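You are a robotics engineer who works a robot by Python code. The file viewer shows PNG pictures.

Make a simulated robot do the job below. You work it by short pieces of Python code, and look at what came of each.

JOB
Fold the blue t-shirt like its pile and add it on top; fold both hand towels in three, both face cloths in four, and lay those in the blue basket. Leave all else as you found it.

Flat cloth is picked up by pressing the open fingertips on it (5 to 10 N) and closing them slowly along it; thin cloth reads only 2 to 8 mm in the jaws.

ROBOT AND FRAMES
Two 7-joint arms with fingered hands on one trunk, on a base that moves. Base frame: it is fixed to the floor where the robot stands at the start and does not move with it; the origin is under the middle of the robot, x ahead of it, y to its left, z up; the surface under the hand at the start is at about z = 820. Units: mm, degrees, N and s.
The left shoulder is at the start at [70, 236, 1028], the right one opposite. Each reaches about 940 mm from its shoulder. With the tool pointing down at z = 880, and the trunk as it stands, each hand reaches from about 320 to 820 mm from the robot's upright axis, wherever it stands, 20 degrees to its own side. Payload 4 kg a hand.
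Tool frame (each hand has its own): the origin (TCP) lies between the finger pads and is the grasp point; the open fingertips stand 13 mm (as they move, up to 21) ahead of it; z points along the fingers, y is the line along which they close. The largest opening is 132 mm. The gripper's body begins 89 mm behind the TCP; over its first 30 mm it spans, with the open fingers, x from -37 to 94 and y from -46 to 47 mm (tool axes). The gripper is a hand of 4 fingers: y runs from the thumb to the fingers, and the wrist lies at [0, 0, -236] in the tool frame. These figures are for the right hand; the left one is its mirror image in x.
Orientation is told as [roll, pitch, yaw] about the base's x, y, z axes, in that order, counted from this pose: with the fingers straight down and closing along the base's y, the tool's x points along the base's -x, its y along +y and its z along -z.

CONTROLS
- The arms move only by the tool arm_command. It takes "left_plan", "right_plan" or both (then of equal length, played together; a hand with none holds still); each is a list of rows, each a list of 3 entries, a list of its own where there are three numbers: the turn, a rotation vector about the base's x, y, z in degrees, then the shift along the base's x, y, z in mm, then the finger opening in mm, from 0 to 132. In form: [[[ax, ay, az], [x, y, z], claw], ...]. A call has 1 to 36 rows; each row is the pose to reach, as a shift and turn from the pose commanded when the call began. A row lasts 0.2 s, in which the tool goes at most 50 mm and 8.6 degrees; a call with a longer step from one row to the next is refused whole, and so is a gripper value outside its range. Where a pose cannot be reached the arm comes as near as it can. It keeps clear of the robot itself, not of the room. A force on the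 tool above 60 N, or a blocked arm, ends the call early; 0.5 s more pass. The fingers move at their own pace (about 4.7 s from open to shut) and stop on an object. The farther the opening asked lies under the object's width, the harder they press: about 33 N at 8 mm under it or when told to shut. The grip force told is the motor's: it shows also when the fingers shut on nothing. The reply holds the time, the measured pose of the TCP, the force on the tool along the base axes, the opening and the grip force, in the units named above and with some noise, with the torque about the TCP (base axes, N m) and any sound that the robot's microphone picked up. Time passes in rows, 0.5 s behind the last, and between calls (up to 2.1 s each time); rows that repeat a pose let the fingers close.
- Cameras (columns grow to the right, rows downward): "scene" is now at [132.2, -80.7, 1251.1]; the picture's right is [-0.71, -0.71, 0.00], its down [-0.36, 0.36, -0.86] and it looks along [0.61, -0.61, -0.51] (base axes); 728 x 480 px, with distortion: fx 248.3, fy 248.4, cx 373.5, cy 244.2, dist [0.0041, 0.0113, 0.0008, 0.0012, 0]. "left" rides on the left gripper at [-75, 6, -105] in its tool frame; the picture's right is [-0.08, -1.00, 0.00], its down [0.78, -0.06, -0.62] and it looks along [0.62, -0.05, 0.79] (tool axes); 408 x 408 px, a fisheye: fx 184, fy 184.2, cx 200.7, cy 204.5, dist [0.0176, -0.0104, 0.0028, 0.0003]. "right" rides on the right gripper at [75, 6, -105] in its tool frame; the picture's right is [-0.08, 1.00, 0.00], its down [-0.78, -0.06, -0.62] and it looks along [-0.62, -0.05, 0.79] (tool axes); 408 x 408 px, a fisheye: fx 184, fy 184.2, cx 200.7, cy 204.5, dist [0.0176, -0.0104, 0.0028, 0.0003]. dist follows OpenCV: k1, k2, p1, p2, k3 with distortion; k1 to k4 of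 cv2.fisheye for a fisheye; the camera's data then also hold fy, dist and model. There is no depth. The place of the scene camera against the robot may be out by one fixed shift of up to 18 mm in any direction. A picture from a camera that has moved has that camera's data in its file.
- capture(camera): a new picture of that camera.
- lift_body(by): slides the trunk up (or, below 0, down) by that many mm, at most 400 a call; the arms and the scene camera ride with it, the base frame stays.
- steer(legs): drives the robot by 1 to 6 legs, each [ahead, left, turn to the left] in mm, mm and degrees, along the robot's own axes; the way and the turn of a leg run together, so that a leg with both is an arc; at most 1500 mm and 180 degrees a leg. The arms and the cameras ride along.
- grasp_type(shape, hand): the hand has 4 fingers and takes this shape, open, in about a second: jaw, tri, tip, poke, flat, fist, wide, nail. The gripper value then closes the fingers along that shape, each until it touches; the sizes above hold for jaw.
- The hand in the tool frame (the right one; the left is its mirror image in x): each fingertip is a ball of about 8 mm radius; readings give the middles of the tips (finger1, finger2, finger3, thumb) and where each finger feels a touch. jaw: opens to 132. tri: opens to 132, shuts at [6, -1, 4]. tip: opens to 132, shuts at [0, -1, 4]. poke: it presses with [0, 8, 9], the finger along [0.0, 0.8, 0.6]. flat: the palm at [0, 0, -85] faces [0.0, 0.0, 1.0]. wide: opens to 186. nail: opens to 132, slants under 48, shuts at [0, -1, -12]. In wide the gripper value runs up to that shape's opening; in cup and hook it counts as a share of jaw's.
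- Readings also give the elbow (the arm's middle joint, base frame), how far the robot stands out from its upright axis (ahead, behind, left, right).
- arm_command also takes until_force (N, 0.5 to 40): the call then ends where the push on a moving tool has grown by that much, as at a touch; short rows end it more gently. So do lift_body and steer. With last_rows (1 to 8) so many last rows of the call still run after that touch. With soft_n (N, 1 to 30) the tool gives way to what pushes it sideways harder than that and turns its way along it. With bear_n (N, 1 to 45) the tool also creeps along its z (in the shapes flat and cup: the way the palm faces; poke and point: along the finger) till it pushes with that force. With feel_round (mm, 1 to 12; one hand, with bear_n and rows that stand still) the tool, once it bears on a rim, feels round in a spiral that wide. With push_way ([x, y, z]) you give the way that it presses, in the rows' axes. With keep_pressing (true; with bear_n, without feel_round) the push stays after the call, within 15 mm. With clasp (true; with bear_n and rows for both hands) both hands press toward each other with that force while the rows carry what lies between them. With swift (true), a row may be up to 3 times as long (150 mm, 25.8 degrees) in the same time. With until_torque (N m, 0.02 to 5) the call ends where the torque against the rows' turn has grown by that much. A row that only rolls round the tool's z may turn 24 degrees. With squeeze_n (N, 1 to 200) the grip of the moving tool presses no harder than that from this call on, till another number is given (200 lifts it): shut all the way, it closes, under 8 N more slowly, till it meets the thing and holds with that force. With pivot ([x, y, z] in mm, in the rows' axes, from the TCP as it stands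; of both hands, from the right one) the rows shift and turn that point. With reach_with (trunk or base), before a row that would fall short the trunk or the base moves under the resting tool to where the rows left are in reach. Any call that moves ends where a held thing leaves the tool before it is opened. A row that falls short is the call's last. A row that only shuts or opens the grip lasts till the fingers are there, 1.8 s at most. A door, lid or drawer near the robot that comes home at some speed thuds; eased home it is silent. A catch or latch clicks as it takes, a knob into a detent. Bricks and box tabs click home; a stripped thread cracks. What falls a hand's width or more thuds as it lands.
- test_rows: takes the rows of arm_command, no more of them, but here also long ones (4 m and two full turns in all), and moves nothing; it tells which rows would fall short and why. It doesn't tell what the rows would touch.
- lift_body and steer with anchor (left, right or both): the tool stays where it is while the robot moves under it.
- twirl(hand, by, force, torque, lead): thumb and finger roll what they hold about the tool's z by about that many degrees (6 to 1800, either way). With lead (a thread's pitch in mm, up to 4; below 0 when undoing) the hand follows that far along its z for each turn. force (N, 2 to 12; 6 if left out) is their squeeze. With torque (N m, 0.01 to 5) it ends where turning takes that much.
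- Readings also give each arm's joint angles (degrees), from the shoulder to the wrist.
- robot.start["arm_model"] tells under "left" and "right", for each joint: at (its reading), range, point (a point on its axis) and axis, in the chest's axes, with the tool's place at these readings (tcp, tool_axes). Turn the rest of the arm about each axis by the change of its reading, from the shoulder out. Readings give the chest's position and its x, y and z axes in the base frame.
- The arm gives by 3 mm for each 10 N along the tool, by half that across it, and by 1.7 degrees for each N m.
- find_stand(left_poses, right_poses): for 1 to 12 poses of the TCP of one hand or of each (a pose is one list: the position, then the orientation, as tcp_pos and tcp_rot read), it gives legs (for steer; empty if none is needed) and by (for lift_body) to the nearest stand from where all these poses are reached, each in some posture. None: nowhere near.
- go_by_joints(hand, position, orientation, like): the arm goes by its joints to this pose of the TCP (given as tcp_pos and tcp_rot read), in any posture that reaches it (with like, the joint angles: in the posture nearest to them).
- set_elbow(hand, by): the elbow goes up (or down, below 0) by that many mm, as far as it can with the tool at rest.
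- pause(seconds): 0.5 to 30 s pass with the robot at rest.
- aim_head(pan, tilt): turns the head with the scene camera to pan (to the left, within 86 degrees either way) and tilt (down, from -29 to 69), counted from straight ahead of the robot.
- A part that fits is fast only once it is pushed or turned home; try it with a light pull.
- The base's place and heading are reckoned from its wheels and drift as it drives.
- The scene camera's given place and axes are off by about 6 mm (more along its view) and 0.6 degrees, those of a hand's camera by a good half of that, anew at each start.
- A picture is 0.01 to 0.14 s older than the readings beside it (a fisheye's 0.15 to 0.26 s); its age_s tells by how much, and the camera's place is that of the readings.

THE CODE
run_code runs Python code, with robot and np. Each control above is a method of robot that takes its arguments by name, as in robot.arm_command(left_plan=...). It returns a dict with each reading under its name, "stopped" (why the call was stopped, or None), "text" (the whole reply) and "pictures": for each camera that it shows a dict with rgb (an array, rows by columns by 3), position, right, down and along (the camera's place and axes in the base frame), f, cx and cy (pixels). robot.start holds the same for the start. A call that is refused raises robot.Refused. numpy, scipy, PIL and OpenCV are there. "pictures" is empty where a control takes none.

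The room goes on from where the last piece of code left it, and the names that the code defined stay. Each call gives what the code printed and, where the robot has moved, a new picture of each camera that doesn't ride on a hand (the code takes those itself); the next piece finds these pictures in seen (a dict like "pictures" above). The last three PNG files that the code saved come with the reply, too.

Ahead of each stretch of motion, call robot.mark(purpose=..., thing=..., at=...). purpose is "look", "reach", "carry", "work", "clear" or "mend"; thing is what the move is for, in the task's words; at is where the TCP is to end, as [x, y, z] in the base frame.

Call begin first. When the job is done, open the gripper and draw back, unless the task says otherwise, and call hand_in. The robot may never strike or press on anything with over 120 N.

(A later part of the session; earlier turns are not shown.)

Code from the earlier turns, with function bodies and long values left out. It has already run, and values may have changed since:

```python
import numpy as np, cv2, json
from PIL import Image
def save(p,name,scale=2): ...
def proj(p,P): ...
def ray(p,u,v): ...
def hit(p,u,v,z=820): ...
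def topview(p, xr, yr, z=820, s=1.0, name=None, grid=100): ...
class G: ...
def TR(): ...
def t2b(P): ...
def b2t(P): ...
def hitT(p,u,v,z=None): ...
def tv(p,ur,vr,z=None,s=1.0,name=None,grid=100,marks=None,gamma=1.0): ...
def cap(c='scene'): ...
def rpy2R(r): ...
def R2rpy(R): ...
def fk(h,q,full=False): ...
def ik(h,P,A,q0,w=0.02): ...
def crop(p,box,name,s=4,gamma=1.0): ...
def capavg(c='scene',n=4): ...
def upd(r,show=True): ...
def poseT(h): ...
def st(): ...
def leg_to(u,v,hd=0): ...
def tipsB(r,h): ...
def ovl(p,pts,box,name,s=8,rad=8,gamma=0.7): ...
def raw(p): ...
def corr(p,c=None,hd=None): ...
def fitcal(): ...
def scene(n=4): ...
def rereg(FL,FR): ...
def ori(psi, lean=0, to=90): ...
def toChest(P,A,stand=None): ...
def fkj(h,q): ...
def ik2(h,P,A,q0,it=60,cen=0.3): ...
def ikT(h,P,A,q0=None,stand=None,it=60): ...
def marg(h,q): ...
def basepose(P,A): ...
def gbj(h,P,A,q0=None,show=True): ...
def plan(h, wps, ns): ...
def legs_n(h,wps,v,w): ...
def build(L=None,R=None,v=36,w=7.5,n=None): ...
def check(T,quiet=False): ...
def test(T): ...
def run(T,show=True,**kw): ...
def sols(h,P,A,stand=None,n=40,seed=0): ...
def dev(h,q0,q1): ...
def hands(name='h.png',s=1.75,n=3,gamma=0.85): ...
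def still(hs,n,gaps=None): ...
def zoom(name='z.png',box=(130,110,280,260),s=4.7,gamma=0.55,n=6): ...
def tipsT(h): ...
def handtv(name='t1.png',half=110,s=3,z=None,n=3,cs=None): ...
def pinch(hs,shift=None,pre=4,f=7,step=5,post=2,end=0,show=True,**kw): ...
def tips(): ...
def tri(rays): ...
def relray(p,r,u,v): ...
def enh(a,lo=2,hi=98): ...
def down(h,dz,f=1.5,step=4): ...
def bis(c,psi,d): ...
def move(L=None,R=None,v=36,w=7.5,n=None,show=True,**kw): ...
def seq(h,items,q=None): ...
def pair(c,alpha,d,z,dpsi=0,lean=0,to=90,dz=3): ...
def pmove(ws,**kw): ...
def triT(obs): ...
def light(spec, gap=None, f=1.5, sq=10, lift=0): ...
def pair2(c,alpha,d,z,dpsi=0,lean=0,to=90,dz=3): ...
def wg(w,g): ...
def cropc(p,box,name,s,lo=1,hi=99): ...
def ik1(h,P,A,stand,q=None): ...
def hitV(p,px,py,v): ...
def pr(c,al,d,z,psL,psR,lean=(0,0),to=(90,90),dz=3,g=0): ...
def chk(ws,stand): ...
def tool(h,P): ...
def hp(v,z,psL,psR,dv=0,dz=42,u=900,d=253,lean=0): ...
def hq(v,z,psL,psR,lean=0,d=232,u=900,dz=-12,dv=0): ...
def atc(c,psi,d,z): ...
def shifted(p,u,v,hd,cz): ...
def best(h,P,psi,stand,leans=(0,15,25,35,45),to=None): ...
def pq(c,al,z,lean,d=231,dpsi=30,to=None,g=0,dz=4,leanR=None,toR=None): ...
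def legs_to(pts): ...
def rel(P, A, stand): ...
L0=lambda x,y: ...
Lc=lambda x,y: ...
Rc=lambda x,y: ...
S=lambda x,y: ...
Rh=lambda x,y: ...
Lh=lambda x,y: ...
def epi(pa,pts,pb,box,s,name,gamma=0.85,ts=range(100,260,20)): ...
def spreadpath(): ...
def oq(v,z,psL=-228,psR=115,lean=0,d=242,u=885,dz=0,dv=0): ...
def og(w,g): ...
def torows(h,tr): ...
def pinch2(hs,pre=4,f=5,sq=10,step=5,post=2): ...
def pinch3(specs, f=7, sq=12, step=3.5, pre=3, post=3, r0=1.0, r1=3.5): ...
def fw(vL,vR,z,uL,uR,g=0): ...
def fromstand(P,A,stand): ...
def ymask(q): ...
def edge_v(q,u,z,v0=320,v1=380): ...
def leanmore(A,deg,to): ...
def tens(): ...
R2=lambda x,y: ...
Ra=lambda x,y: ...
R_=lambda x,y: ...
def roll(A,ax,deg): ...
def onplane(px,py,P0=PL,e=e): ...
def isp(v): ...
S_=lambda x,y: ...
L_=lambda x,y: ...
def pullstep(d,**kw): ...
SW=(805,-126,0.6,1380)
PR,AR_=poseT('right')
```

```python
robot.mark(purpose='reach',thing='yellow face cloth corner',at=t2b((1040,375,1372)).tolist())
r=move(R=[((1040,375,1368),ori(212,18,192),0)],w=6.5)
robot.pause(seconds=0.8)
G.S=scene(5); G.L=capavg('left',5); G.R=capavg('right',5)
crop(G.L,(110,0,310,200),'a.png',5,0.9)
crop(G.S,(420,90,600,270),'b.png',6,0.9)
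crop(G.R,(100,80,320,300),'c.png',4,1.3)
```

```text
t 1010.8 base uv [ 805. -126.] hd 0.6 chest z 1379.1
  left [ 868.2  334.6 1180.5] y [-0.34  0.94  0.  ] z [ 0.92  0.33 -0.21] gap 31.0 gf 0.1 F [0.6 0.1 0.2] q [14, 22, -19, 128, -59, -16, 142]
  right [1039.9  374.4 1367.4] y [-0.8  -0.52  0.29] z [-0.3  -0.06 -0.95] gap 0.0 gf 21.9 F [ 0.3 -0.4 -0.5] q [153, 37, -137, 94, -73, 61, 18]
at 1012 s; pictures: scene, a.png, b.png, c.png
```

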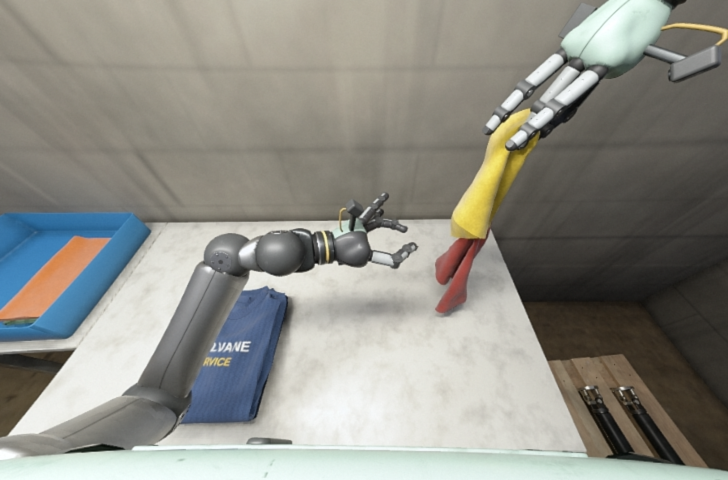

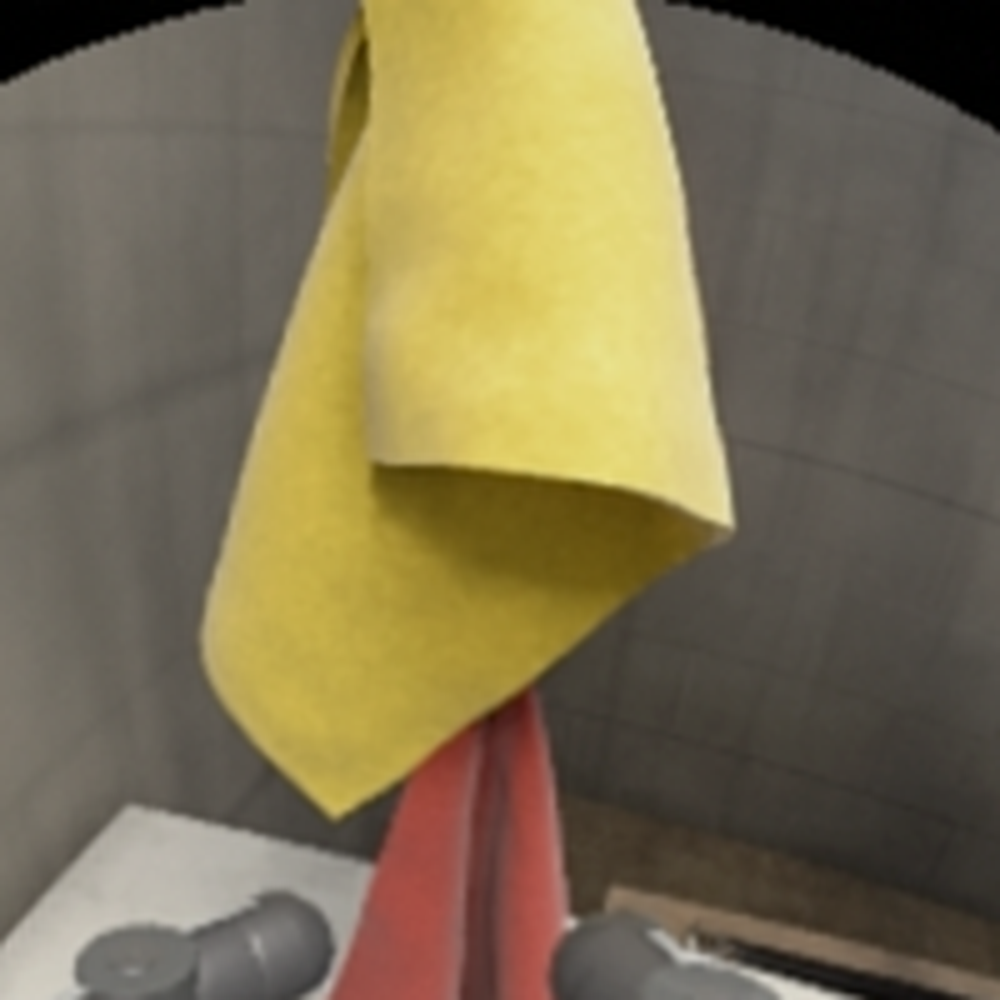

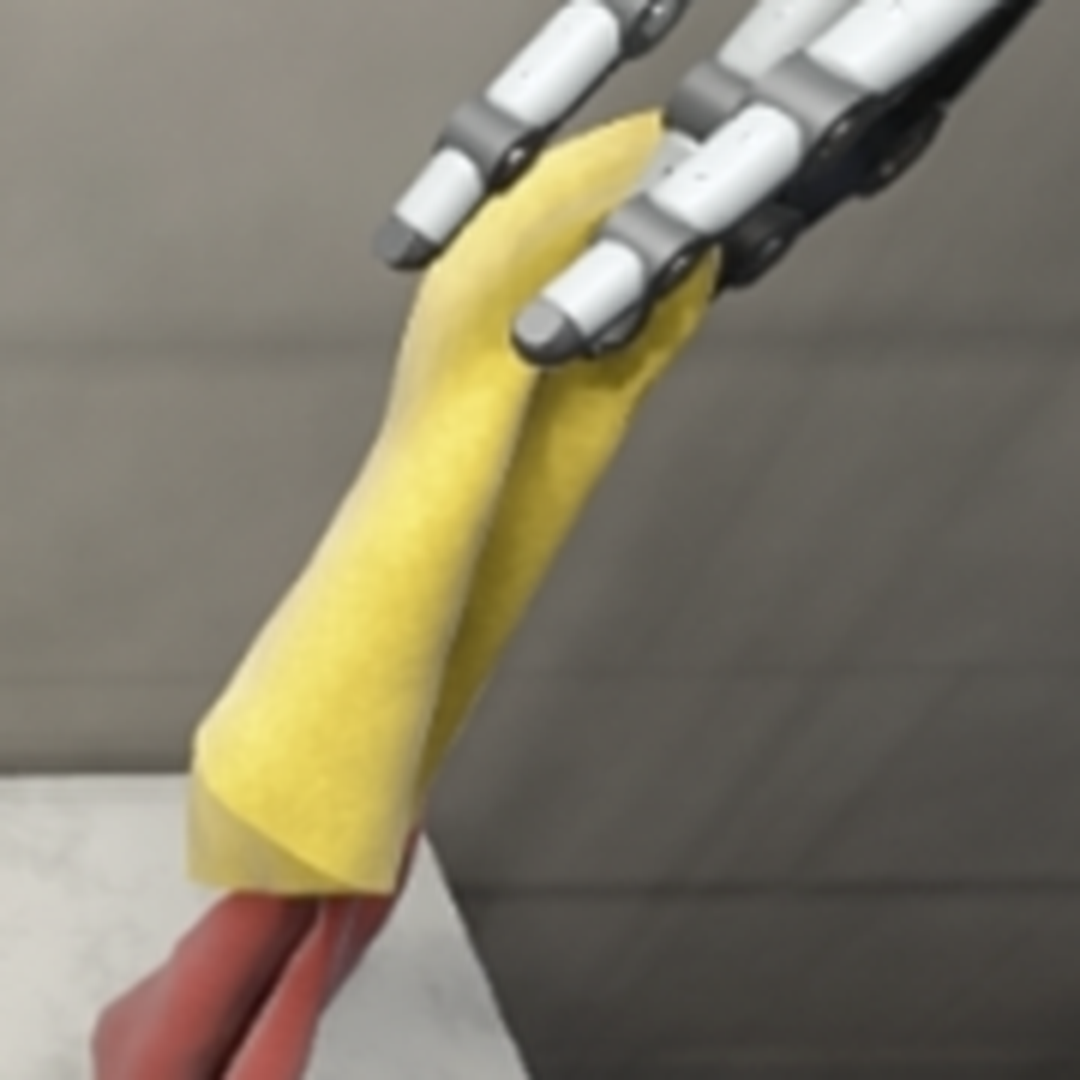

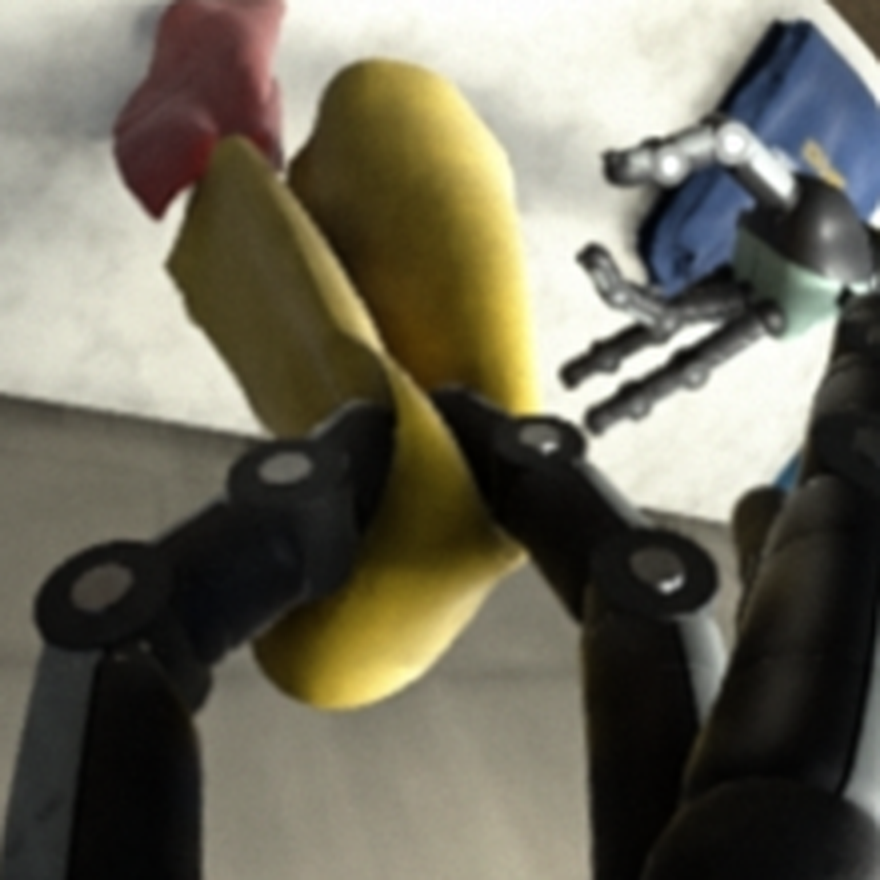

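```python
PR,AR_=poseT('right')
pts={}
for nm,a,b in [('C',(110+372/5-.5,462/5-.5),(420+198/6-.5,90+745/6-.5)),('rim',(110+735/5-.5,527/5-.5),(420+390/6-.5,90+890/6-.5)),('B',(110+335/5-.5,820/5-.5),(420+190/6-.5,90+885/6-.5))]:
    P,e=triT([(G.L,*a),(G.S,*b)]); pts[nm]=P; print(nm,P,np.round(e,1),'dist from pinch',round(np.linalg.norm(P-PR)))
print(np.linalg.norm(pts['C']-pts['rim']),np.linalg.norm(pts['B']-pts['rim']))
epi(G.L,[(110+372/5-.5,462/5-.5),(110+560/5-.5,478/5-.5),(110+735/5-.5,527/5-.5),(110+335/5-.5,820/5-.5),(110+370/5-.5,330/5-.5)],G.S,(420,170,520,270),10,'b.png',ts=range(200,380,20))
epi(G.L,[(110+372/5-.5,462/5-.5),(110+560/5-.5,478/5-.5),(110+735/5-.5,527/5-.5),(110+335/5-.5,820/5-.5),(110+370/5-.5,330/5-.5)],G.R,(140,80,270,210),8,'c.png',ts=range(200,380,20))
```

```text
C [ 967.  385. 1212.] [10.7 10.7] dist from pinch 172
rim [1018.  318. 1205.] [2.5 2.5] dist from pinch 173
B [1005.  421. 1083.] [2.1 2.1] dist from pinch 290
84.49260322655469 160.19363283226957
at 1012 s; pictures: b.png, c.png
```

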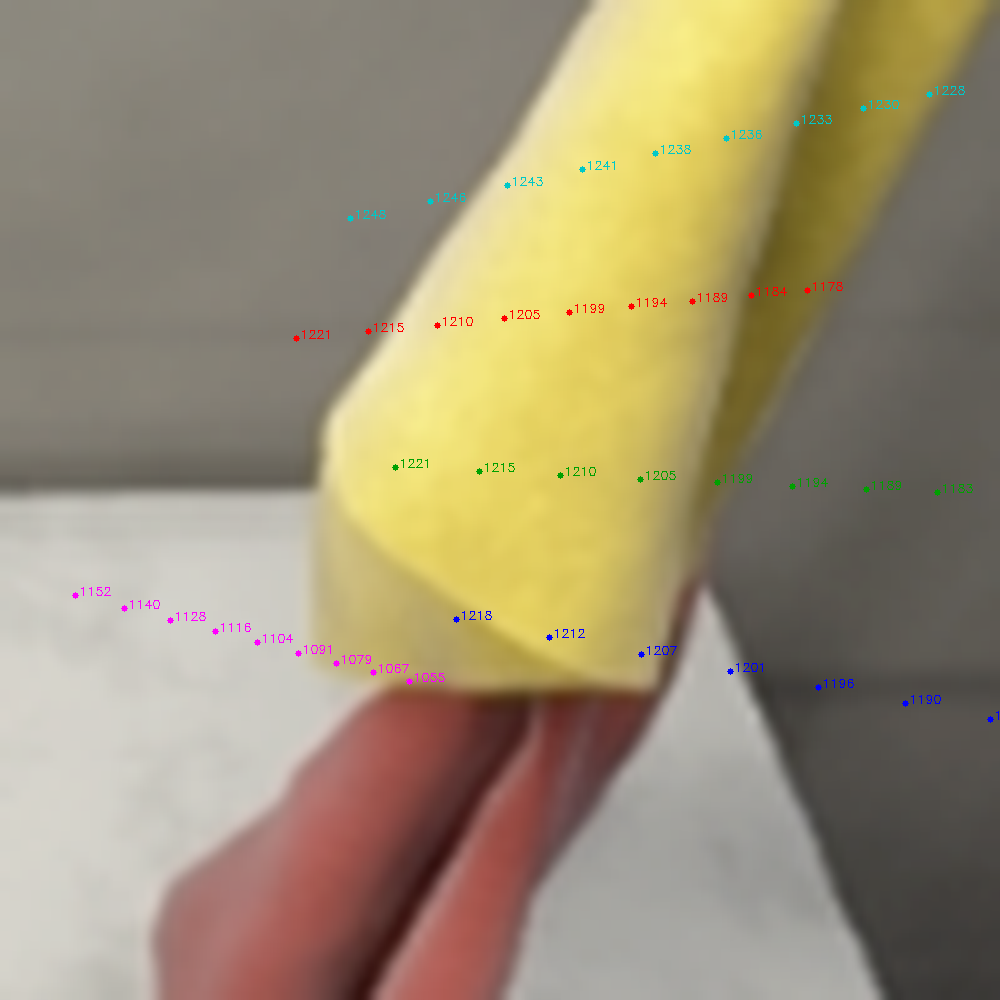

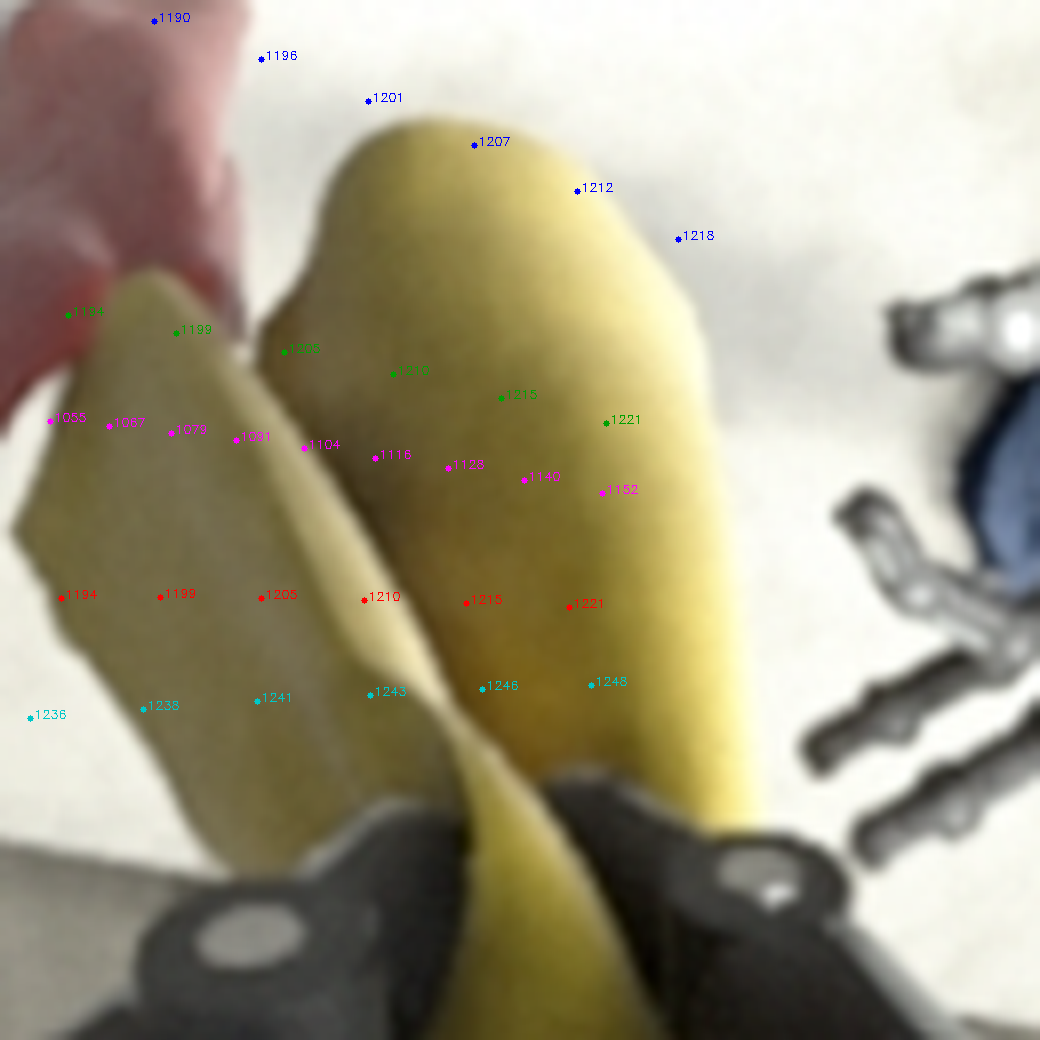

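```python
seq('right',[(SW,(1040,410,1368),ori(psi,18,192)) for psi in (250,290,320)])
r=move(R=[((1040,410,1366),ori(318,18,192),0)],w=6.5)
robot.pause(seconds=0.8)
G.S=scene(5); G.L=capavg('left',5); G.R=capavg('right',5)
crop(G.L,(110,0,310,200),'a.png',5,0.9)
crop(G.S,(420,90,600,270),'b.png',6,0.9)
crop(G.R,(100,80,320,300),'c.png',4,1.0)
```

```text
right (805, -126, 0.6, 1380) (1040, 410, 1368) err 0 0 m 9 [148, 32, -138, 84, -74, 63, -26]
   right (805, -126, 0.6, 1380) (1040, 410, 1368) err 0 0 m 9 [148, 32, -138, 84, -74, 63, -66]
   right (805, -126, 0.6, 1380) (1040, 410, 1368) err 0 0 m 9 [148, 32, -138, 84, -74, 63, -96]
t 1016.1 base uv [ 805. -126.] hd 0.6 chest z 1379.4
  left [ 868.5  334.8 1180.4] y [-0.34  0.94  0.  ] z [ 0.92  0.33 -0.21] gap 31.0 gf 0.0 F [0.4 0.4 0.2] q [14, 22, -19, 128, -59, -16, 142]
  right [1040.7  409.7 1367.3] y [ 0.71 -0.67 -0.18] z [-0.3  -0.06 -0.95] gap 0.0 gf 21.3 F [ 0.3 -0.4 -0.7] q [150, 31, -141, 86, -70, 64, -91]
at 1018 s; pictures: scene, a.png, b.png, c.png
```

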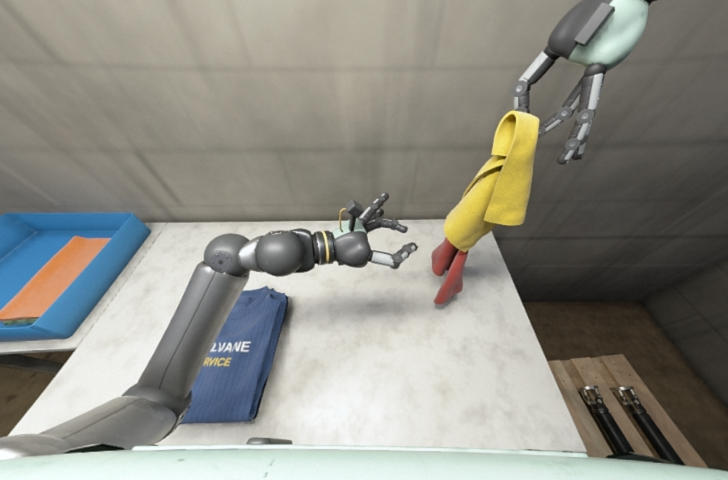

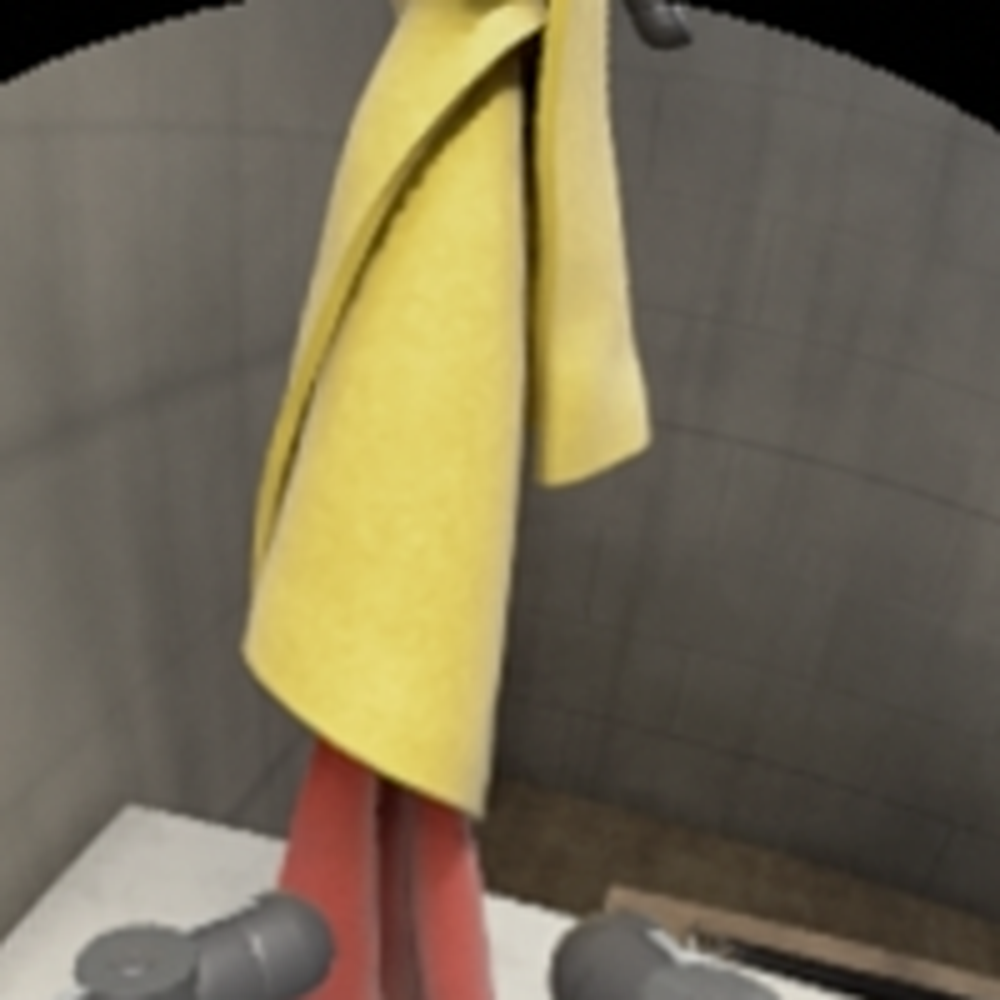

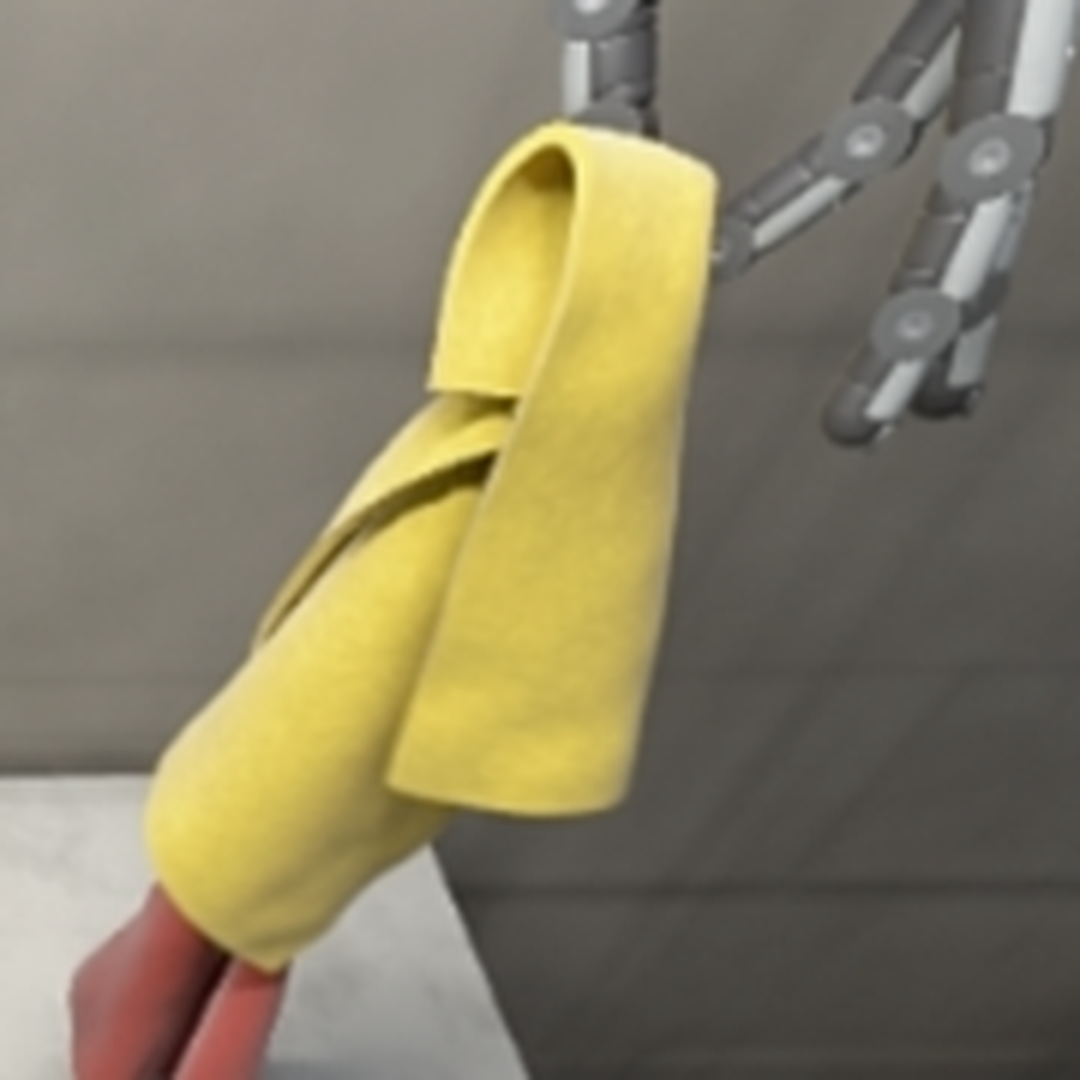

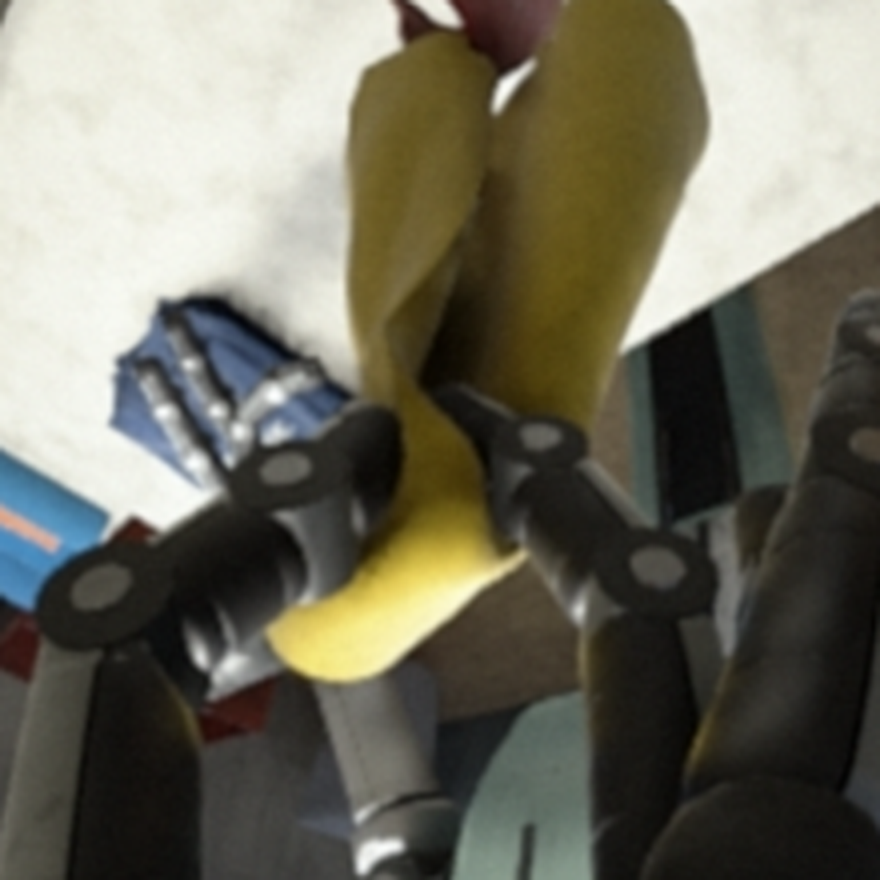

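```python
PR,AR_=poseT('right')
LA=lambda x,y:(110+x/5-.5,y/5-.5); SB=lambda x,y:(420+x/6-.5,90+y/6-.5)
for nm,a,b in [('C',LA(542,486),SB(388,787)),('rim',LA(652,440),SB(622,800)),('B',LA(483,818),SB(278,972)),('Bleft',LA(245,652),SB(150,800))]:
    P,e=triT([(G.L,*a),(G.S,*b)]); pts[nm]=P; print(nm,P,np.round(e,1),'dist from pinch',round(np.linalg.norm(P-PR)))
epi(G.L,[LA(542,486),LA(600,472),LA(652,440),LA(543,300),LA(520,500)],G.S,(440,140,550,260),9,'b.png',ts=range(200,380,20))
print(b2t(G.L['position']))
```

```text
C [1034.  371. 1198.] [3.6 3.6] dist from pinch 174
rim [1104.  356. 1204.] [0.7 0.7] dist from pinch 183
B [1033.  378. 1079.] [1.5 1.5] dist from pinch 290
Bleft [ 970.  419. 1154.] [13.8 13.8] dist from pinch 225
[ 784.66437557  309.86692606 1274.4       ]
at 1018 s; pictures: b.png
```

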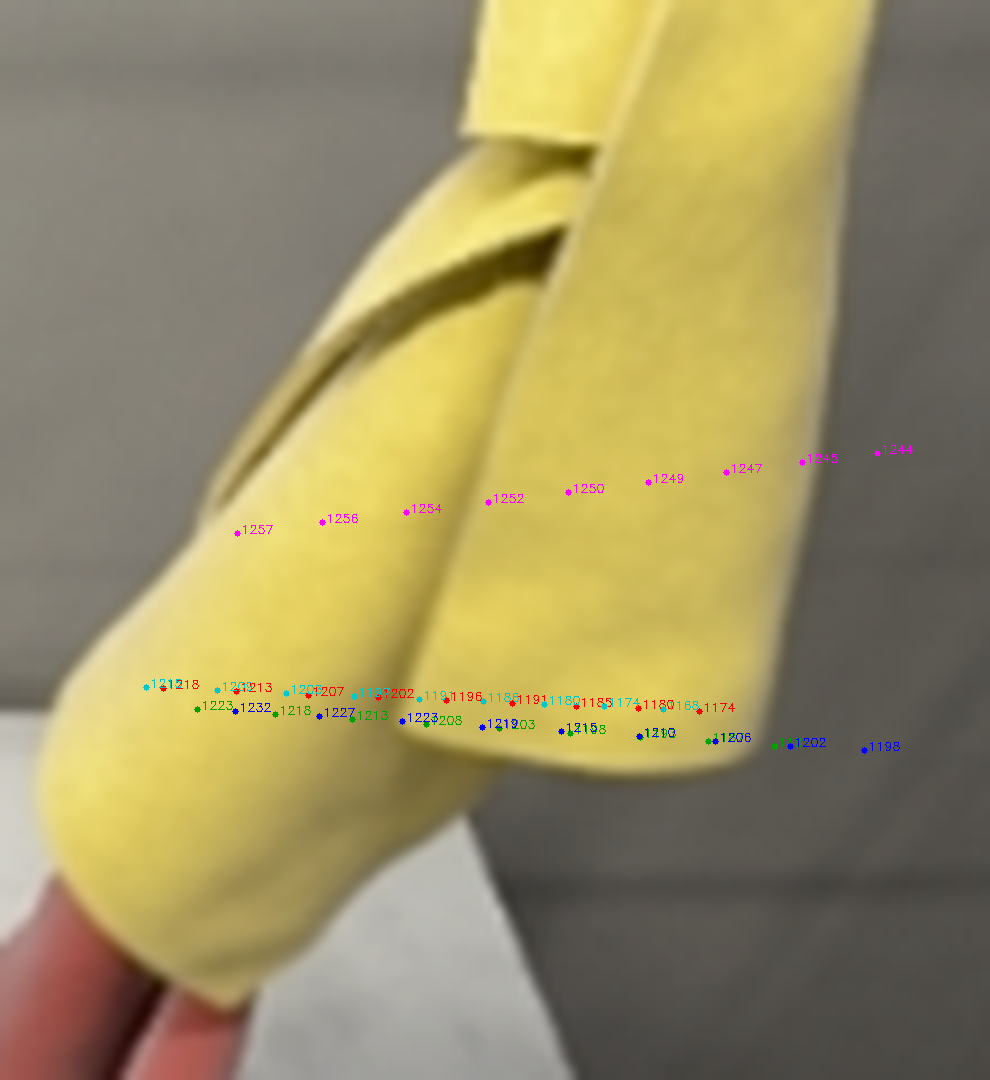

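```python
D_px=SB(428,388)
def epi2(pa,pts,pb,box,s,name,ts,gamma=0.85,lab=1):
    a=(255*(pb['rgb']/255.)**gamma).astype(np.uint8)
    im=np.array(Image.fromarray(a).crop(box).resize((int((box[2]-box[0])*s),int((box[3]-box[1])*s)),Image.LANCZOS))
    cols=[(255,0,0),(0,160,0),(0,0,255),(255,0,255),(0,200,200)]
    for k,px in enumerate(pts):
        d=ray(pa,*px); d=d/np.linalg.norm(d)
        for t in ts:
            P=np.array(pa['position'])+d*t; x,y=proj(pb,P[None]); X,Y=int((x[0]+.5-box[0])*s),int((y[0]+.5-box[1])*s)
            cv2.circle(im,(X,Y),3,cols[k%5],-1); cv2.putText(im,str(int(t)),(X+4,Y),0,0.4,cols[k%5],1)
    Image.fromarray(im).save(name)
def at(p,px,t):
    d=ray(p,*px); return b2t(np.array(p['position'])+d/np.linalg.norm(d)*t).round()
for t in range(480,620,20): print(t,at(G.S,D_px,t),at(G.S,SB(515,397),t),at(G.S,SB(560,130),t))
epi2(G.S,[D_px,SB(515,397),SB(560,130),SB(455,230)],G.R,(100,120,300,320),5,'c.png',range(480,620,20),gamma=0.7)
crop(G.L,(130,0,290,60),'a.png',7,0.9)
```

```text
480 [1001.  388. 1333.] [1020.  379. 1336.] [1018.  410. 1392.]
500 [1009.  404. 1323.] [1029.  394. 1327.] [1026.  426. 1385.]
520 [1017.  419. 1314.] [1038.  409. 1317.] [1035.  443. 1377.]
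540 [1025.  435. 1304.] [1047.  425. 1308.] [1044.  459. 1370.]
560 [1033.  450. 1295.] [1056.  440. 1298.] [1053.  476. 1363.]
580 [1041.  466. 1285.] [1065.  455. 1289.] [1062.  492. 1356.]
600 [1049.  482. 1276.] [1074.  470. 1279.] [1070.  509. 1349.]
at 1018 s; pictures: c.png, a.png
```

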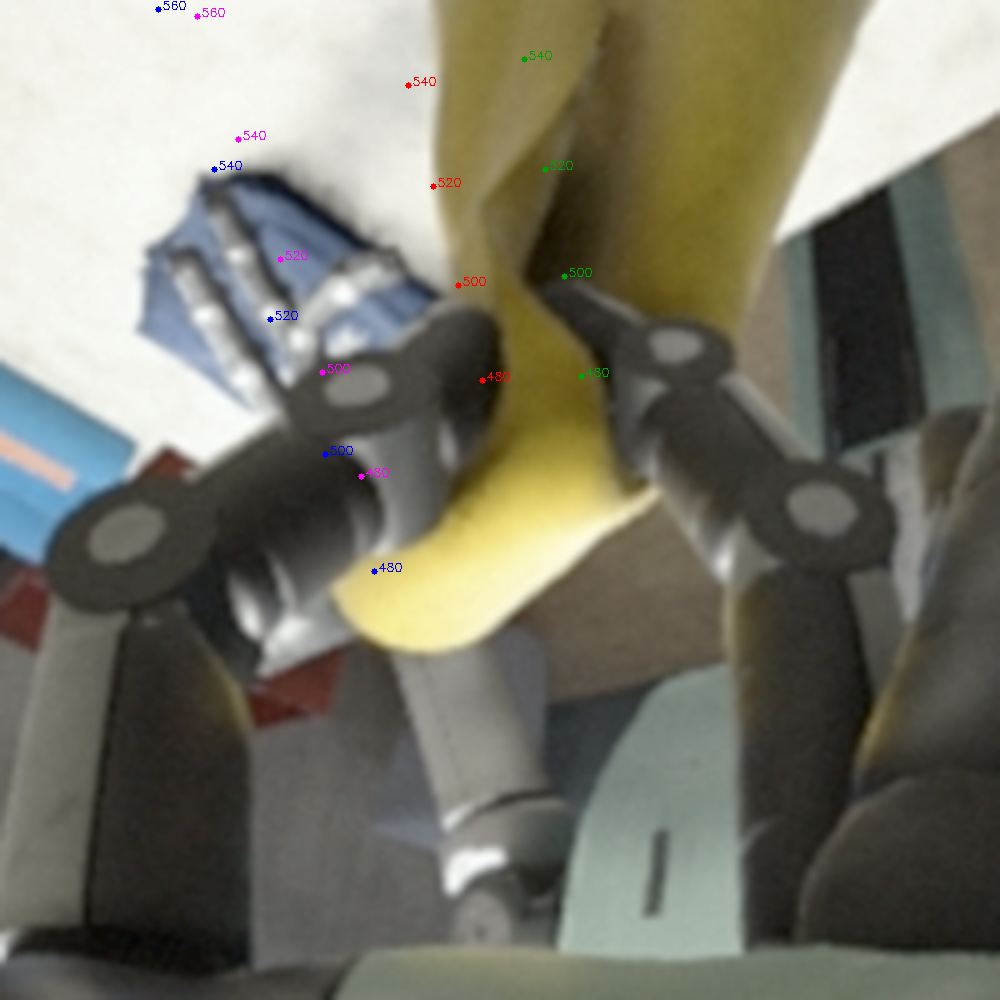

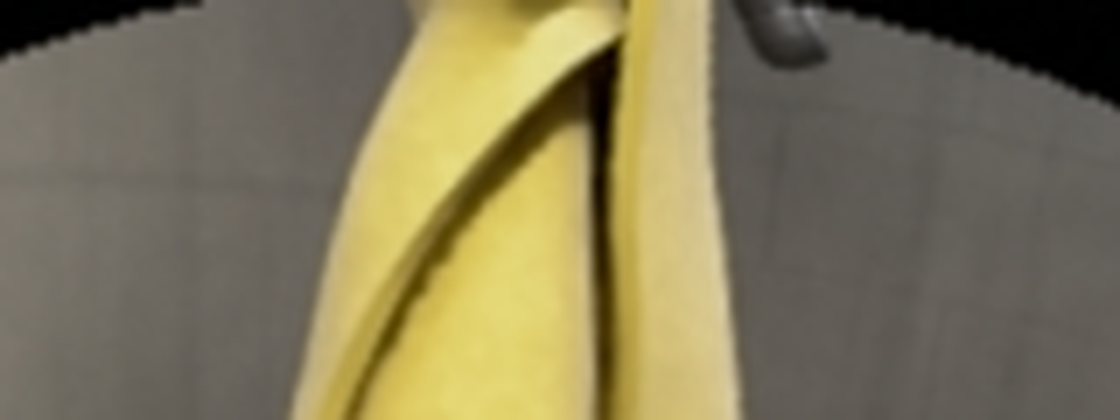

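```python
PL,AL_=poseT('left'); PR,AR_=poseT('right')
WL=[((880,340,1190),ori(45,78,15),28),((895,348,1200),ori(-20,78,10),26),((935,352,1206),ori(-85,78,5),26)]
WR=[(PR,leanmore(AR_,7,270),0),(PR,leanmore(AR_,14,270),0),(PR,leanmore(AR_,20,270),0)]
seq('left',[(SW,w[0],w[1]) for w in WL]); seq('right',[(SW,w[0].round(),w[1]) for w in WR])
```

```text
left (805, -126, 0.6, 1380) (880, 340, 1190) err 0 0 m 20 [26, 32, -33, 124, -48, -8, 87]
   left (805, -126, 0.6, 1380) (895, 348, 1200) err 0 0 m 24 [38, 36, -44, 120, -42, -1, 30]
   left (805, -126, 0.6, 1380) (935, 352, 1206) err 0 0 m 30 [49, 33, -57, 114, -37, 3, -28]
   right (805, -126, 0.6, 1380) [1041.  410. 1367.] err 0 0 m 1 [145, 23, -146, 75, -81, 74, -106]
   right (805, -126, 0.6, 1380) [1041.  410. 1367.] err 16 3 m 1 [144, 23, -146, 75, -83, 76, -106]
   right (805, -126, 0.6, 1380) [1041.  410. 1367.] err 38 19 m 1 [139, 18, -146, 68, -83, 80, -122]
at 1018 s; pictures: none, as the robot has not moved
```

```python
for P in [(1040,360,1360),(1040,330,1360),(1010,340,1350),(1010,320,1330)]:
    seq('right',[(SW,P,leanmore(AR_,d,270)) for d in (0,10,18)])
```

```text
right (805, -126, 0.6, 1380) (1040, 360, 1360) err 0 0 m 9 [152, 41, -134, 98, -75, 58, -87]
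   right (805, -126, 0.6, 1380) (1040, 360, 1360) err 0 0 m 3 [150, 30, -144, 88, -77, 72, -96]
   right (805, -126, 0.6, 1380) (1040, 360, 1360) err 12 2 m 1 [147, 26, -146, 84, -83, 77, -102]
   right (805, -126, 0.6, 1380) (1040, 330, 1360) err 0 0 m 8 [155, 45, -132, 104, -76, 57, -83]
   right (805, -126, 0.6, 1380) (1040, 330, 1360) err 0 0 m 6 [154, 35, -141, 96, -77, 69, -91]
   right (805, -126, 0.6, 1380) (1040, 330, 1360) err 5 1 m 1 [150, 28, -146, 90, -83, 77, -100]
   right (805, -126, 0.6, 1380) (1010, 340, 1350) err 0 0 m 12 [151, 43, -128, 105, -72, 55, -77]
   right (805, -126, 0.6, 1380) (1010, 340, 1350) err 0 0 m 11 [150, 34, -136, 96, -73, 67, -84]
   right (805, -126, 0.6, 1380) (1010, 340, 1350) err 0 0 m 1 [149, 25, -146, 89, -75, 79, -92]
   right (805, -126, 0.6, 1380) (1010, 320, 1330) err 0 0 m 12 [150, 48, -126, 111, -72, 52, -73]
   right (805, -126, 0.6, 1380) (1010, 320, 1330) err 0 0 m 12 [149, 40, -133, 103, -72, 63, -79]
   right (805, -126, 0.6, 1380) (1010, 320, 1330) err 0 0 m 7 [148, 32, -140, 97, -74, 72, -85]
at 1018 s; pictures: none, as the robot has not moved
```

```python
WL=[((880,340,1190),ori(45,78,15),28),((895,346,1196),ori(-20,78,10),26),((950,356,1204),ori(-83,80,7),26)]
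robot.mark(purpose='reach',thing='yellow face cloth corner',at=t2b((1050,366,1208)).tolist())
r=move(L=WL,w=8.2)
G.S=scene(5); G.L=capavg('left',5)
crop(G.L,(60,60,360,360),'a.png',3.4,0.9)
crop(G.S,(380,130,560,310),'b.png',6,0.9)
```

```text
t 1023.4 base uv [ 805. -126.] hd 0.6 chest z 1379.9
  left [ 949.8  356.1 1203.9] y [ 0.12 -0.99  0.  ] z [ 0.98  0.12 -0.18] gap 26.8 gf 0.1 F [0.4 0.4 0.3] q [38, 25, -43, 113, -46, -3, -35]
  right [1040.8  409.8 1367.2] y [ 0.71 -0.68 -0.18] z [-0.3  -0.07 -0.95] gap 0.0 gf 21.8 F [ 0.4 -0.4 -0.5] q [150, 31, -141, 86, -70, 64, -91]
at 1024 s; pictures: scene, a.png, b.png
```

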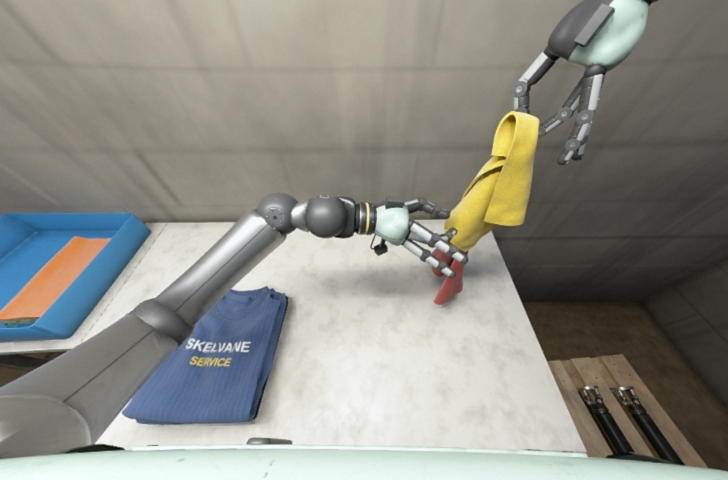

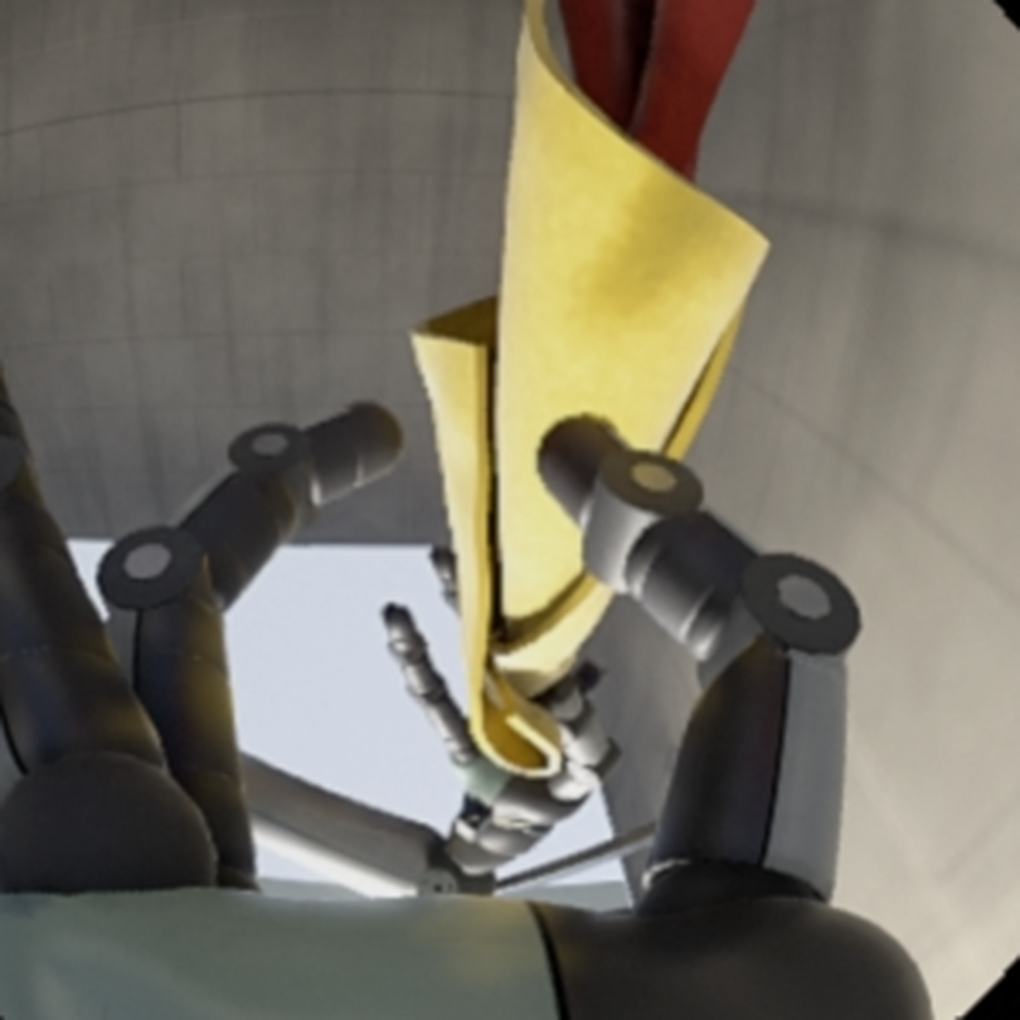

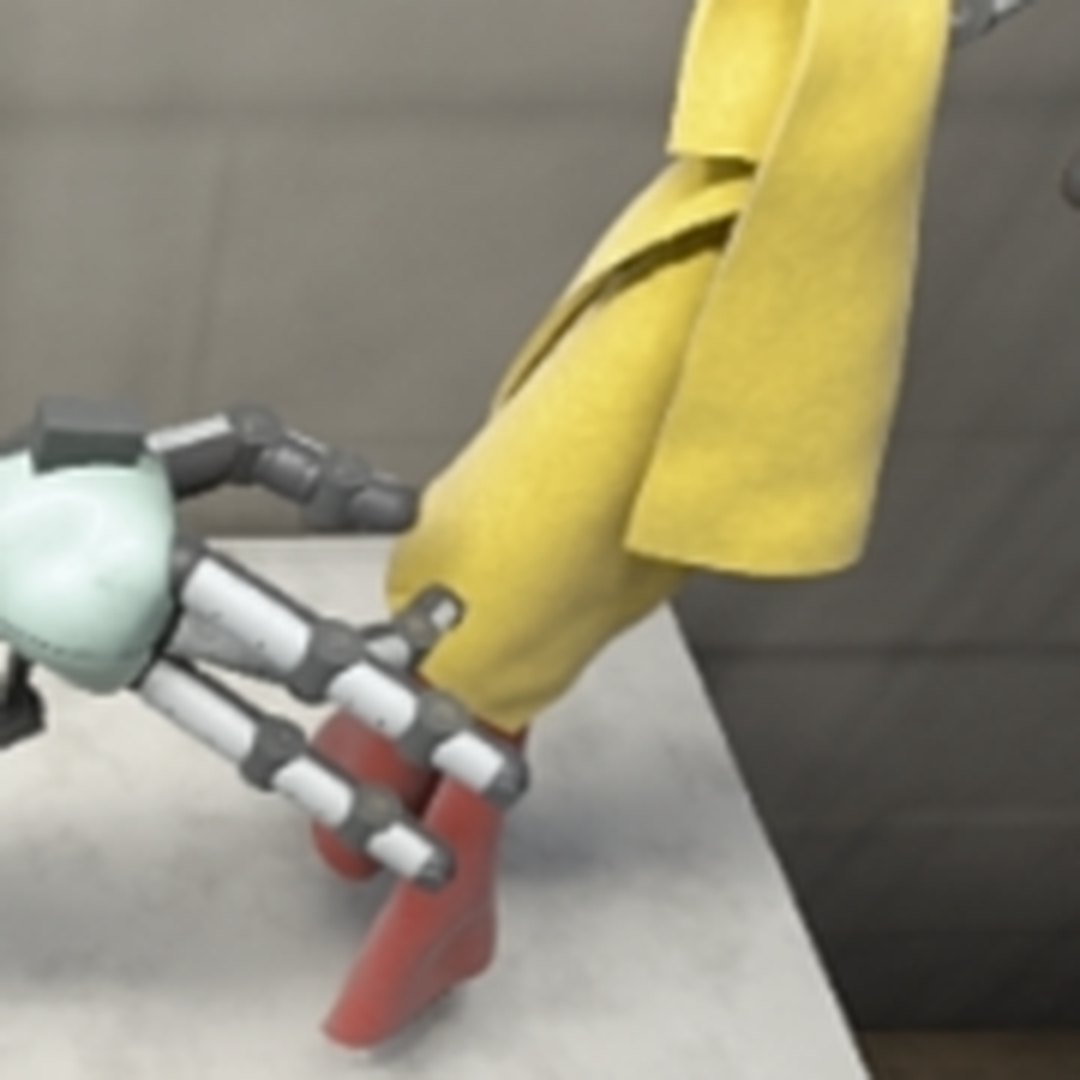

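```python
LA=lambda x,y:(60+x/3.4-.5,60+y/3.4-.5); SB=lambda x,y:(380+x/6-.5,130+y/6-.5)
for nm,a,b in [('C',LA(484,346),SB(628,547)),('rim',LA(415,333),SB(850,565)),('thumb',LA(578,455),SB(395,503)),('finger',LA(368,435),SB(440,608))]:
    P,e=triT([(G.L,*a),(G.S,*b)]); pts[nm]=P; print(nm,P,np.round(e,1),tool('left',P))
print(tipsT('left').round())
for t in (180,190,200,210): print(t,at(G.L,LA(484,346),t),at(G.L,LA(500,346),t),at(G.L,LA(484,420),t))
```

```text
C [1032.  367. 1199.] [0.9 0.9] [10. -1. 82.]
rim [1094.  348. 1211.] [0.5 0.5] [ 32.  26. 139.]
thumb [ 955.  379. 1204.] [1.4 1.4] [  2. -22.   8.]
finger [ 961.  333. 1203.] [1.1 1.1] [ 1. 24.  8.]
[[ 947.  253. 1183.]
 [ 957.  337. 1202.]
 [ 955.  254. 1229.]
 [ 950.  379. 1203.]]
180 [1007.  364. 1194.] [1007.  368. 1193.] [1001.  364. 1214.]
190 [1017.  365. 1196.] [1016.  370. 1196.] [1010.  366. 1217.]
200 [1026.  367. 1199.] [1026.  372. 1198.] [1019.  367. 1221.]
210 [1036.  368. 1201.] [1035.  374. 1201.] [1028.  369. 1225.]
at 1024 s; pictures: none, as the robot has not moved
```

```python
A=ori(-88,80,2)
r=move(L=[((1005,360,1214),ori(-85,80,5),24),((1046,359,1217),A,24)],v=16)
G.S=scene(3); G.L=capavg('left',3)
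crop(G.L,(60,60,360,360),'a.png',3.4,0.9)
crop(G.S,(410,130,590,310),'b.png',6,0.9)
```

```text
t 1025.5 base uv [ 805. -126.] hd 0.6 chest z 1380.5
  left [1046.4  359.  1216.5] y [ 0.03 -1.    0.  ] z [ 0.98  0.03 -0.18] gap 25.3 gf 0.0 F [0.4 0.4 0.4] q [46, 11, -50, 100, -47, -4, -37]
  right [1041.3  410.4 1366.9] y [ 0.71 -0.68 -0.18] z [-0.3  -0.07 -0.95] gap 0.0 gf 21.6 F [ 0.3 -0.2 -0.4] q [150, 31, -141, 86, -70, 64, -91]
at 1026 s; pictures: scene, a.png, b.png
```

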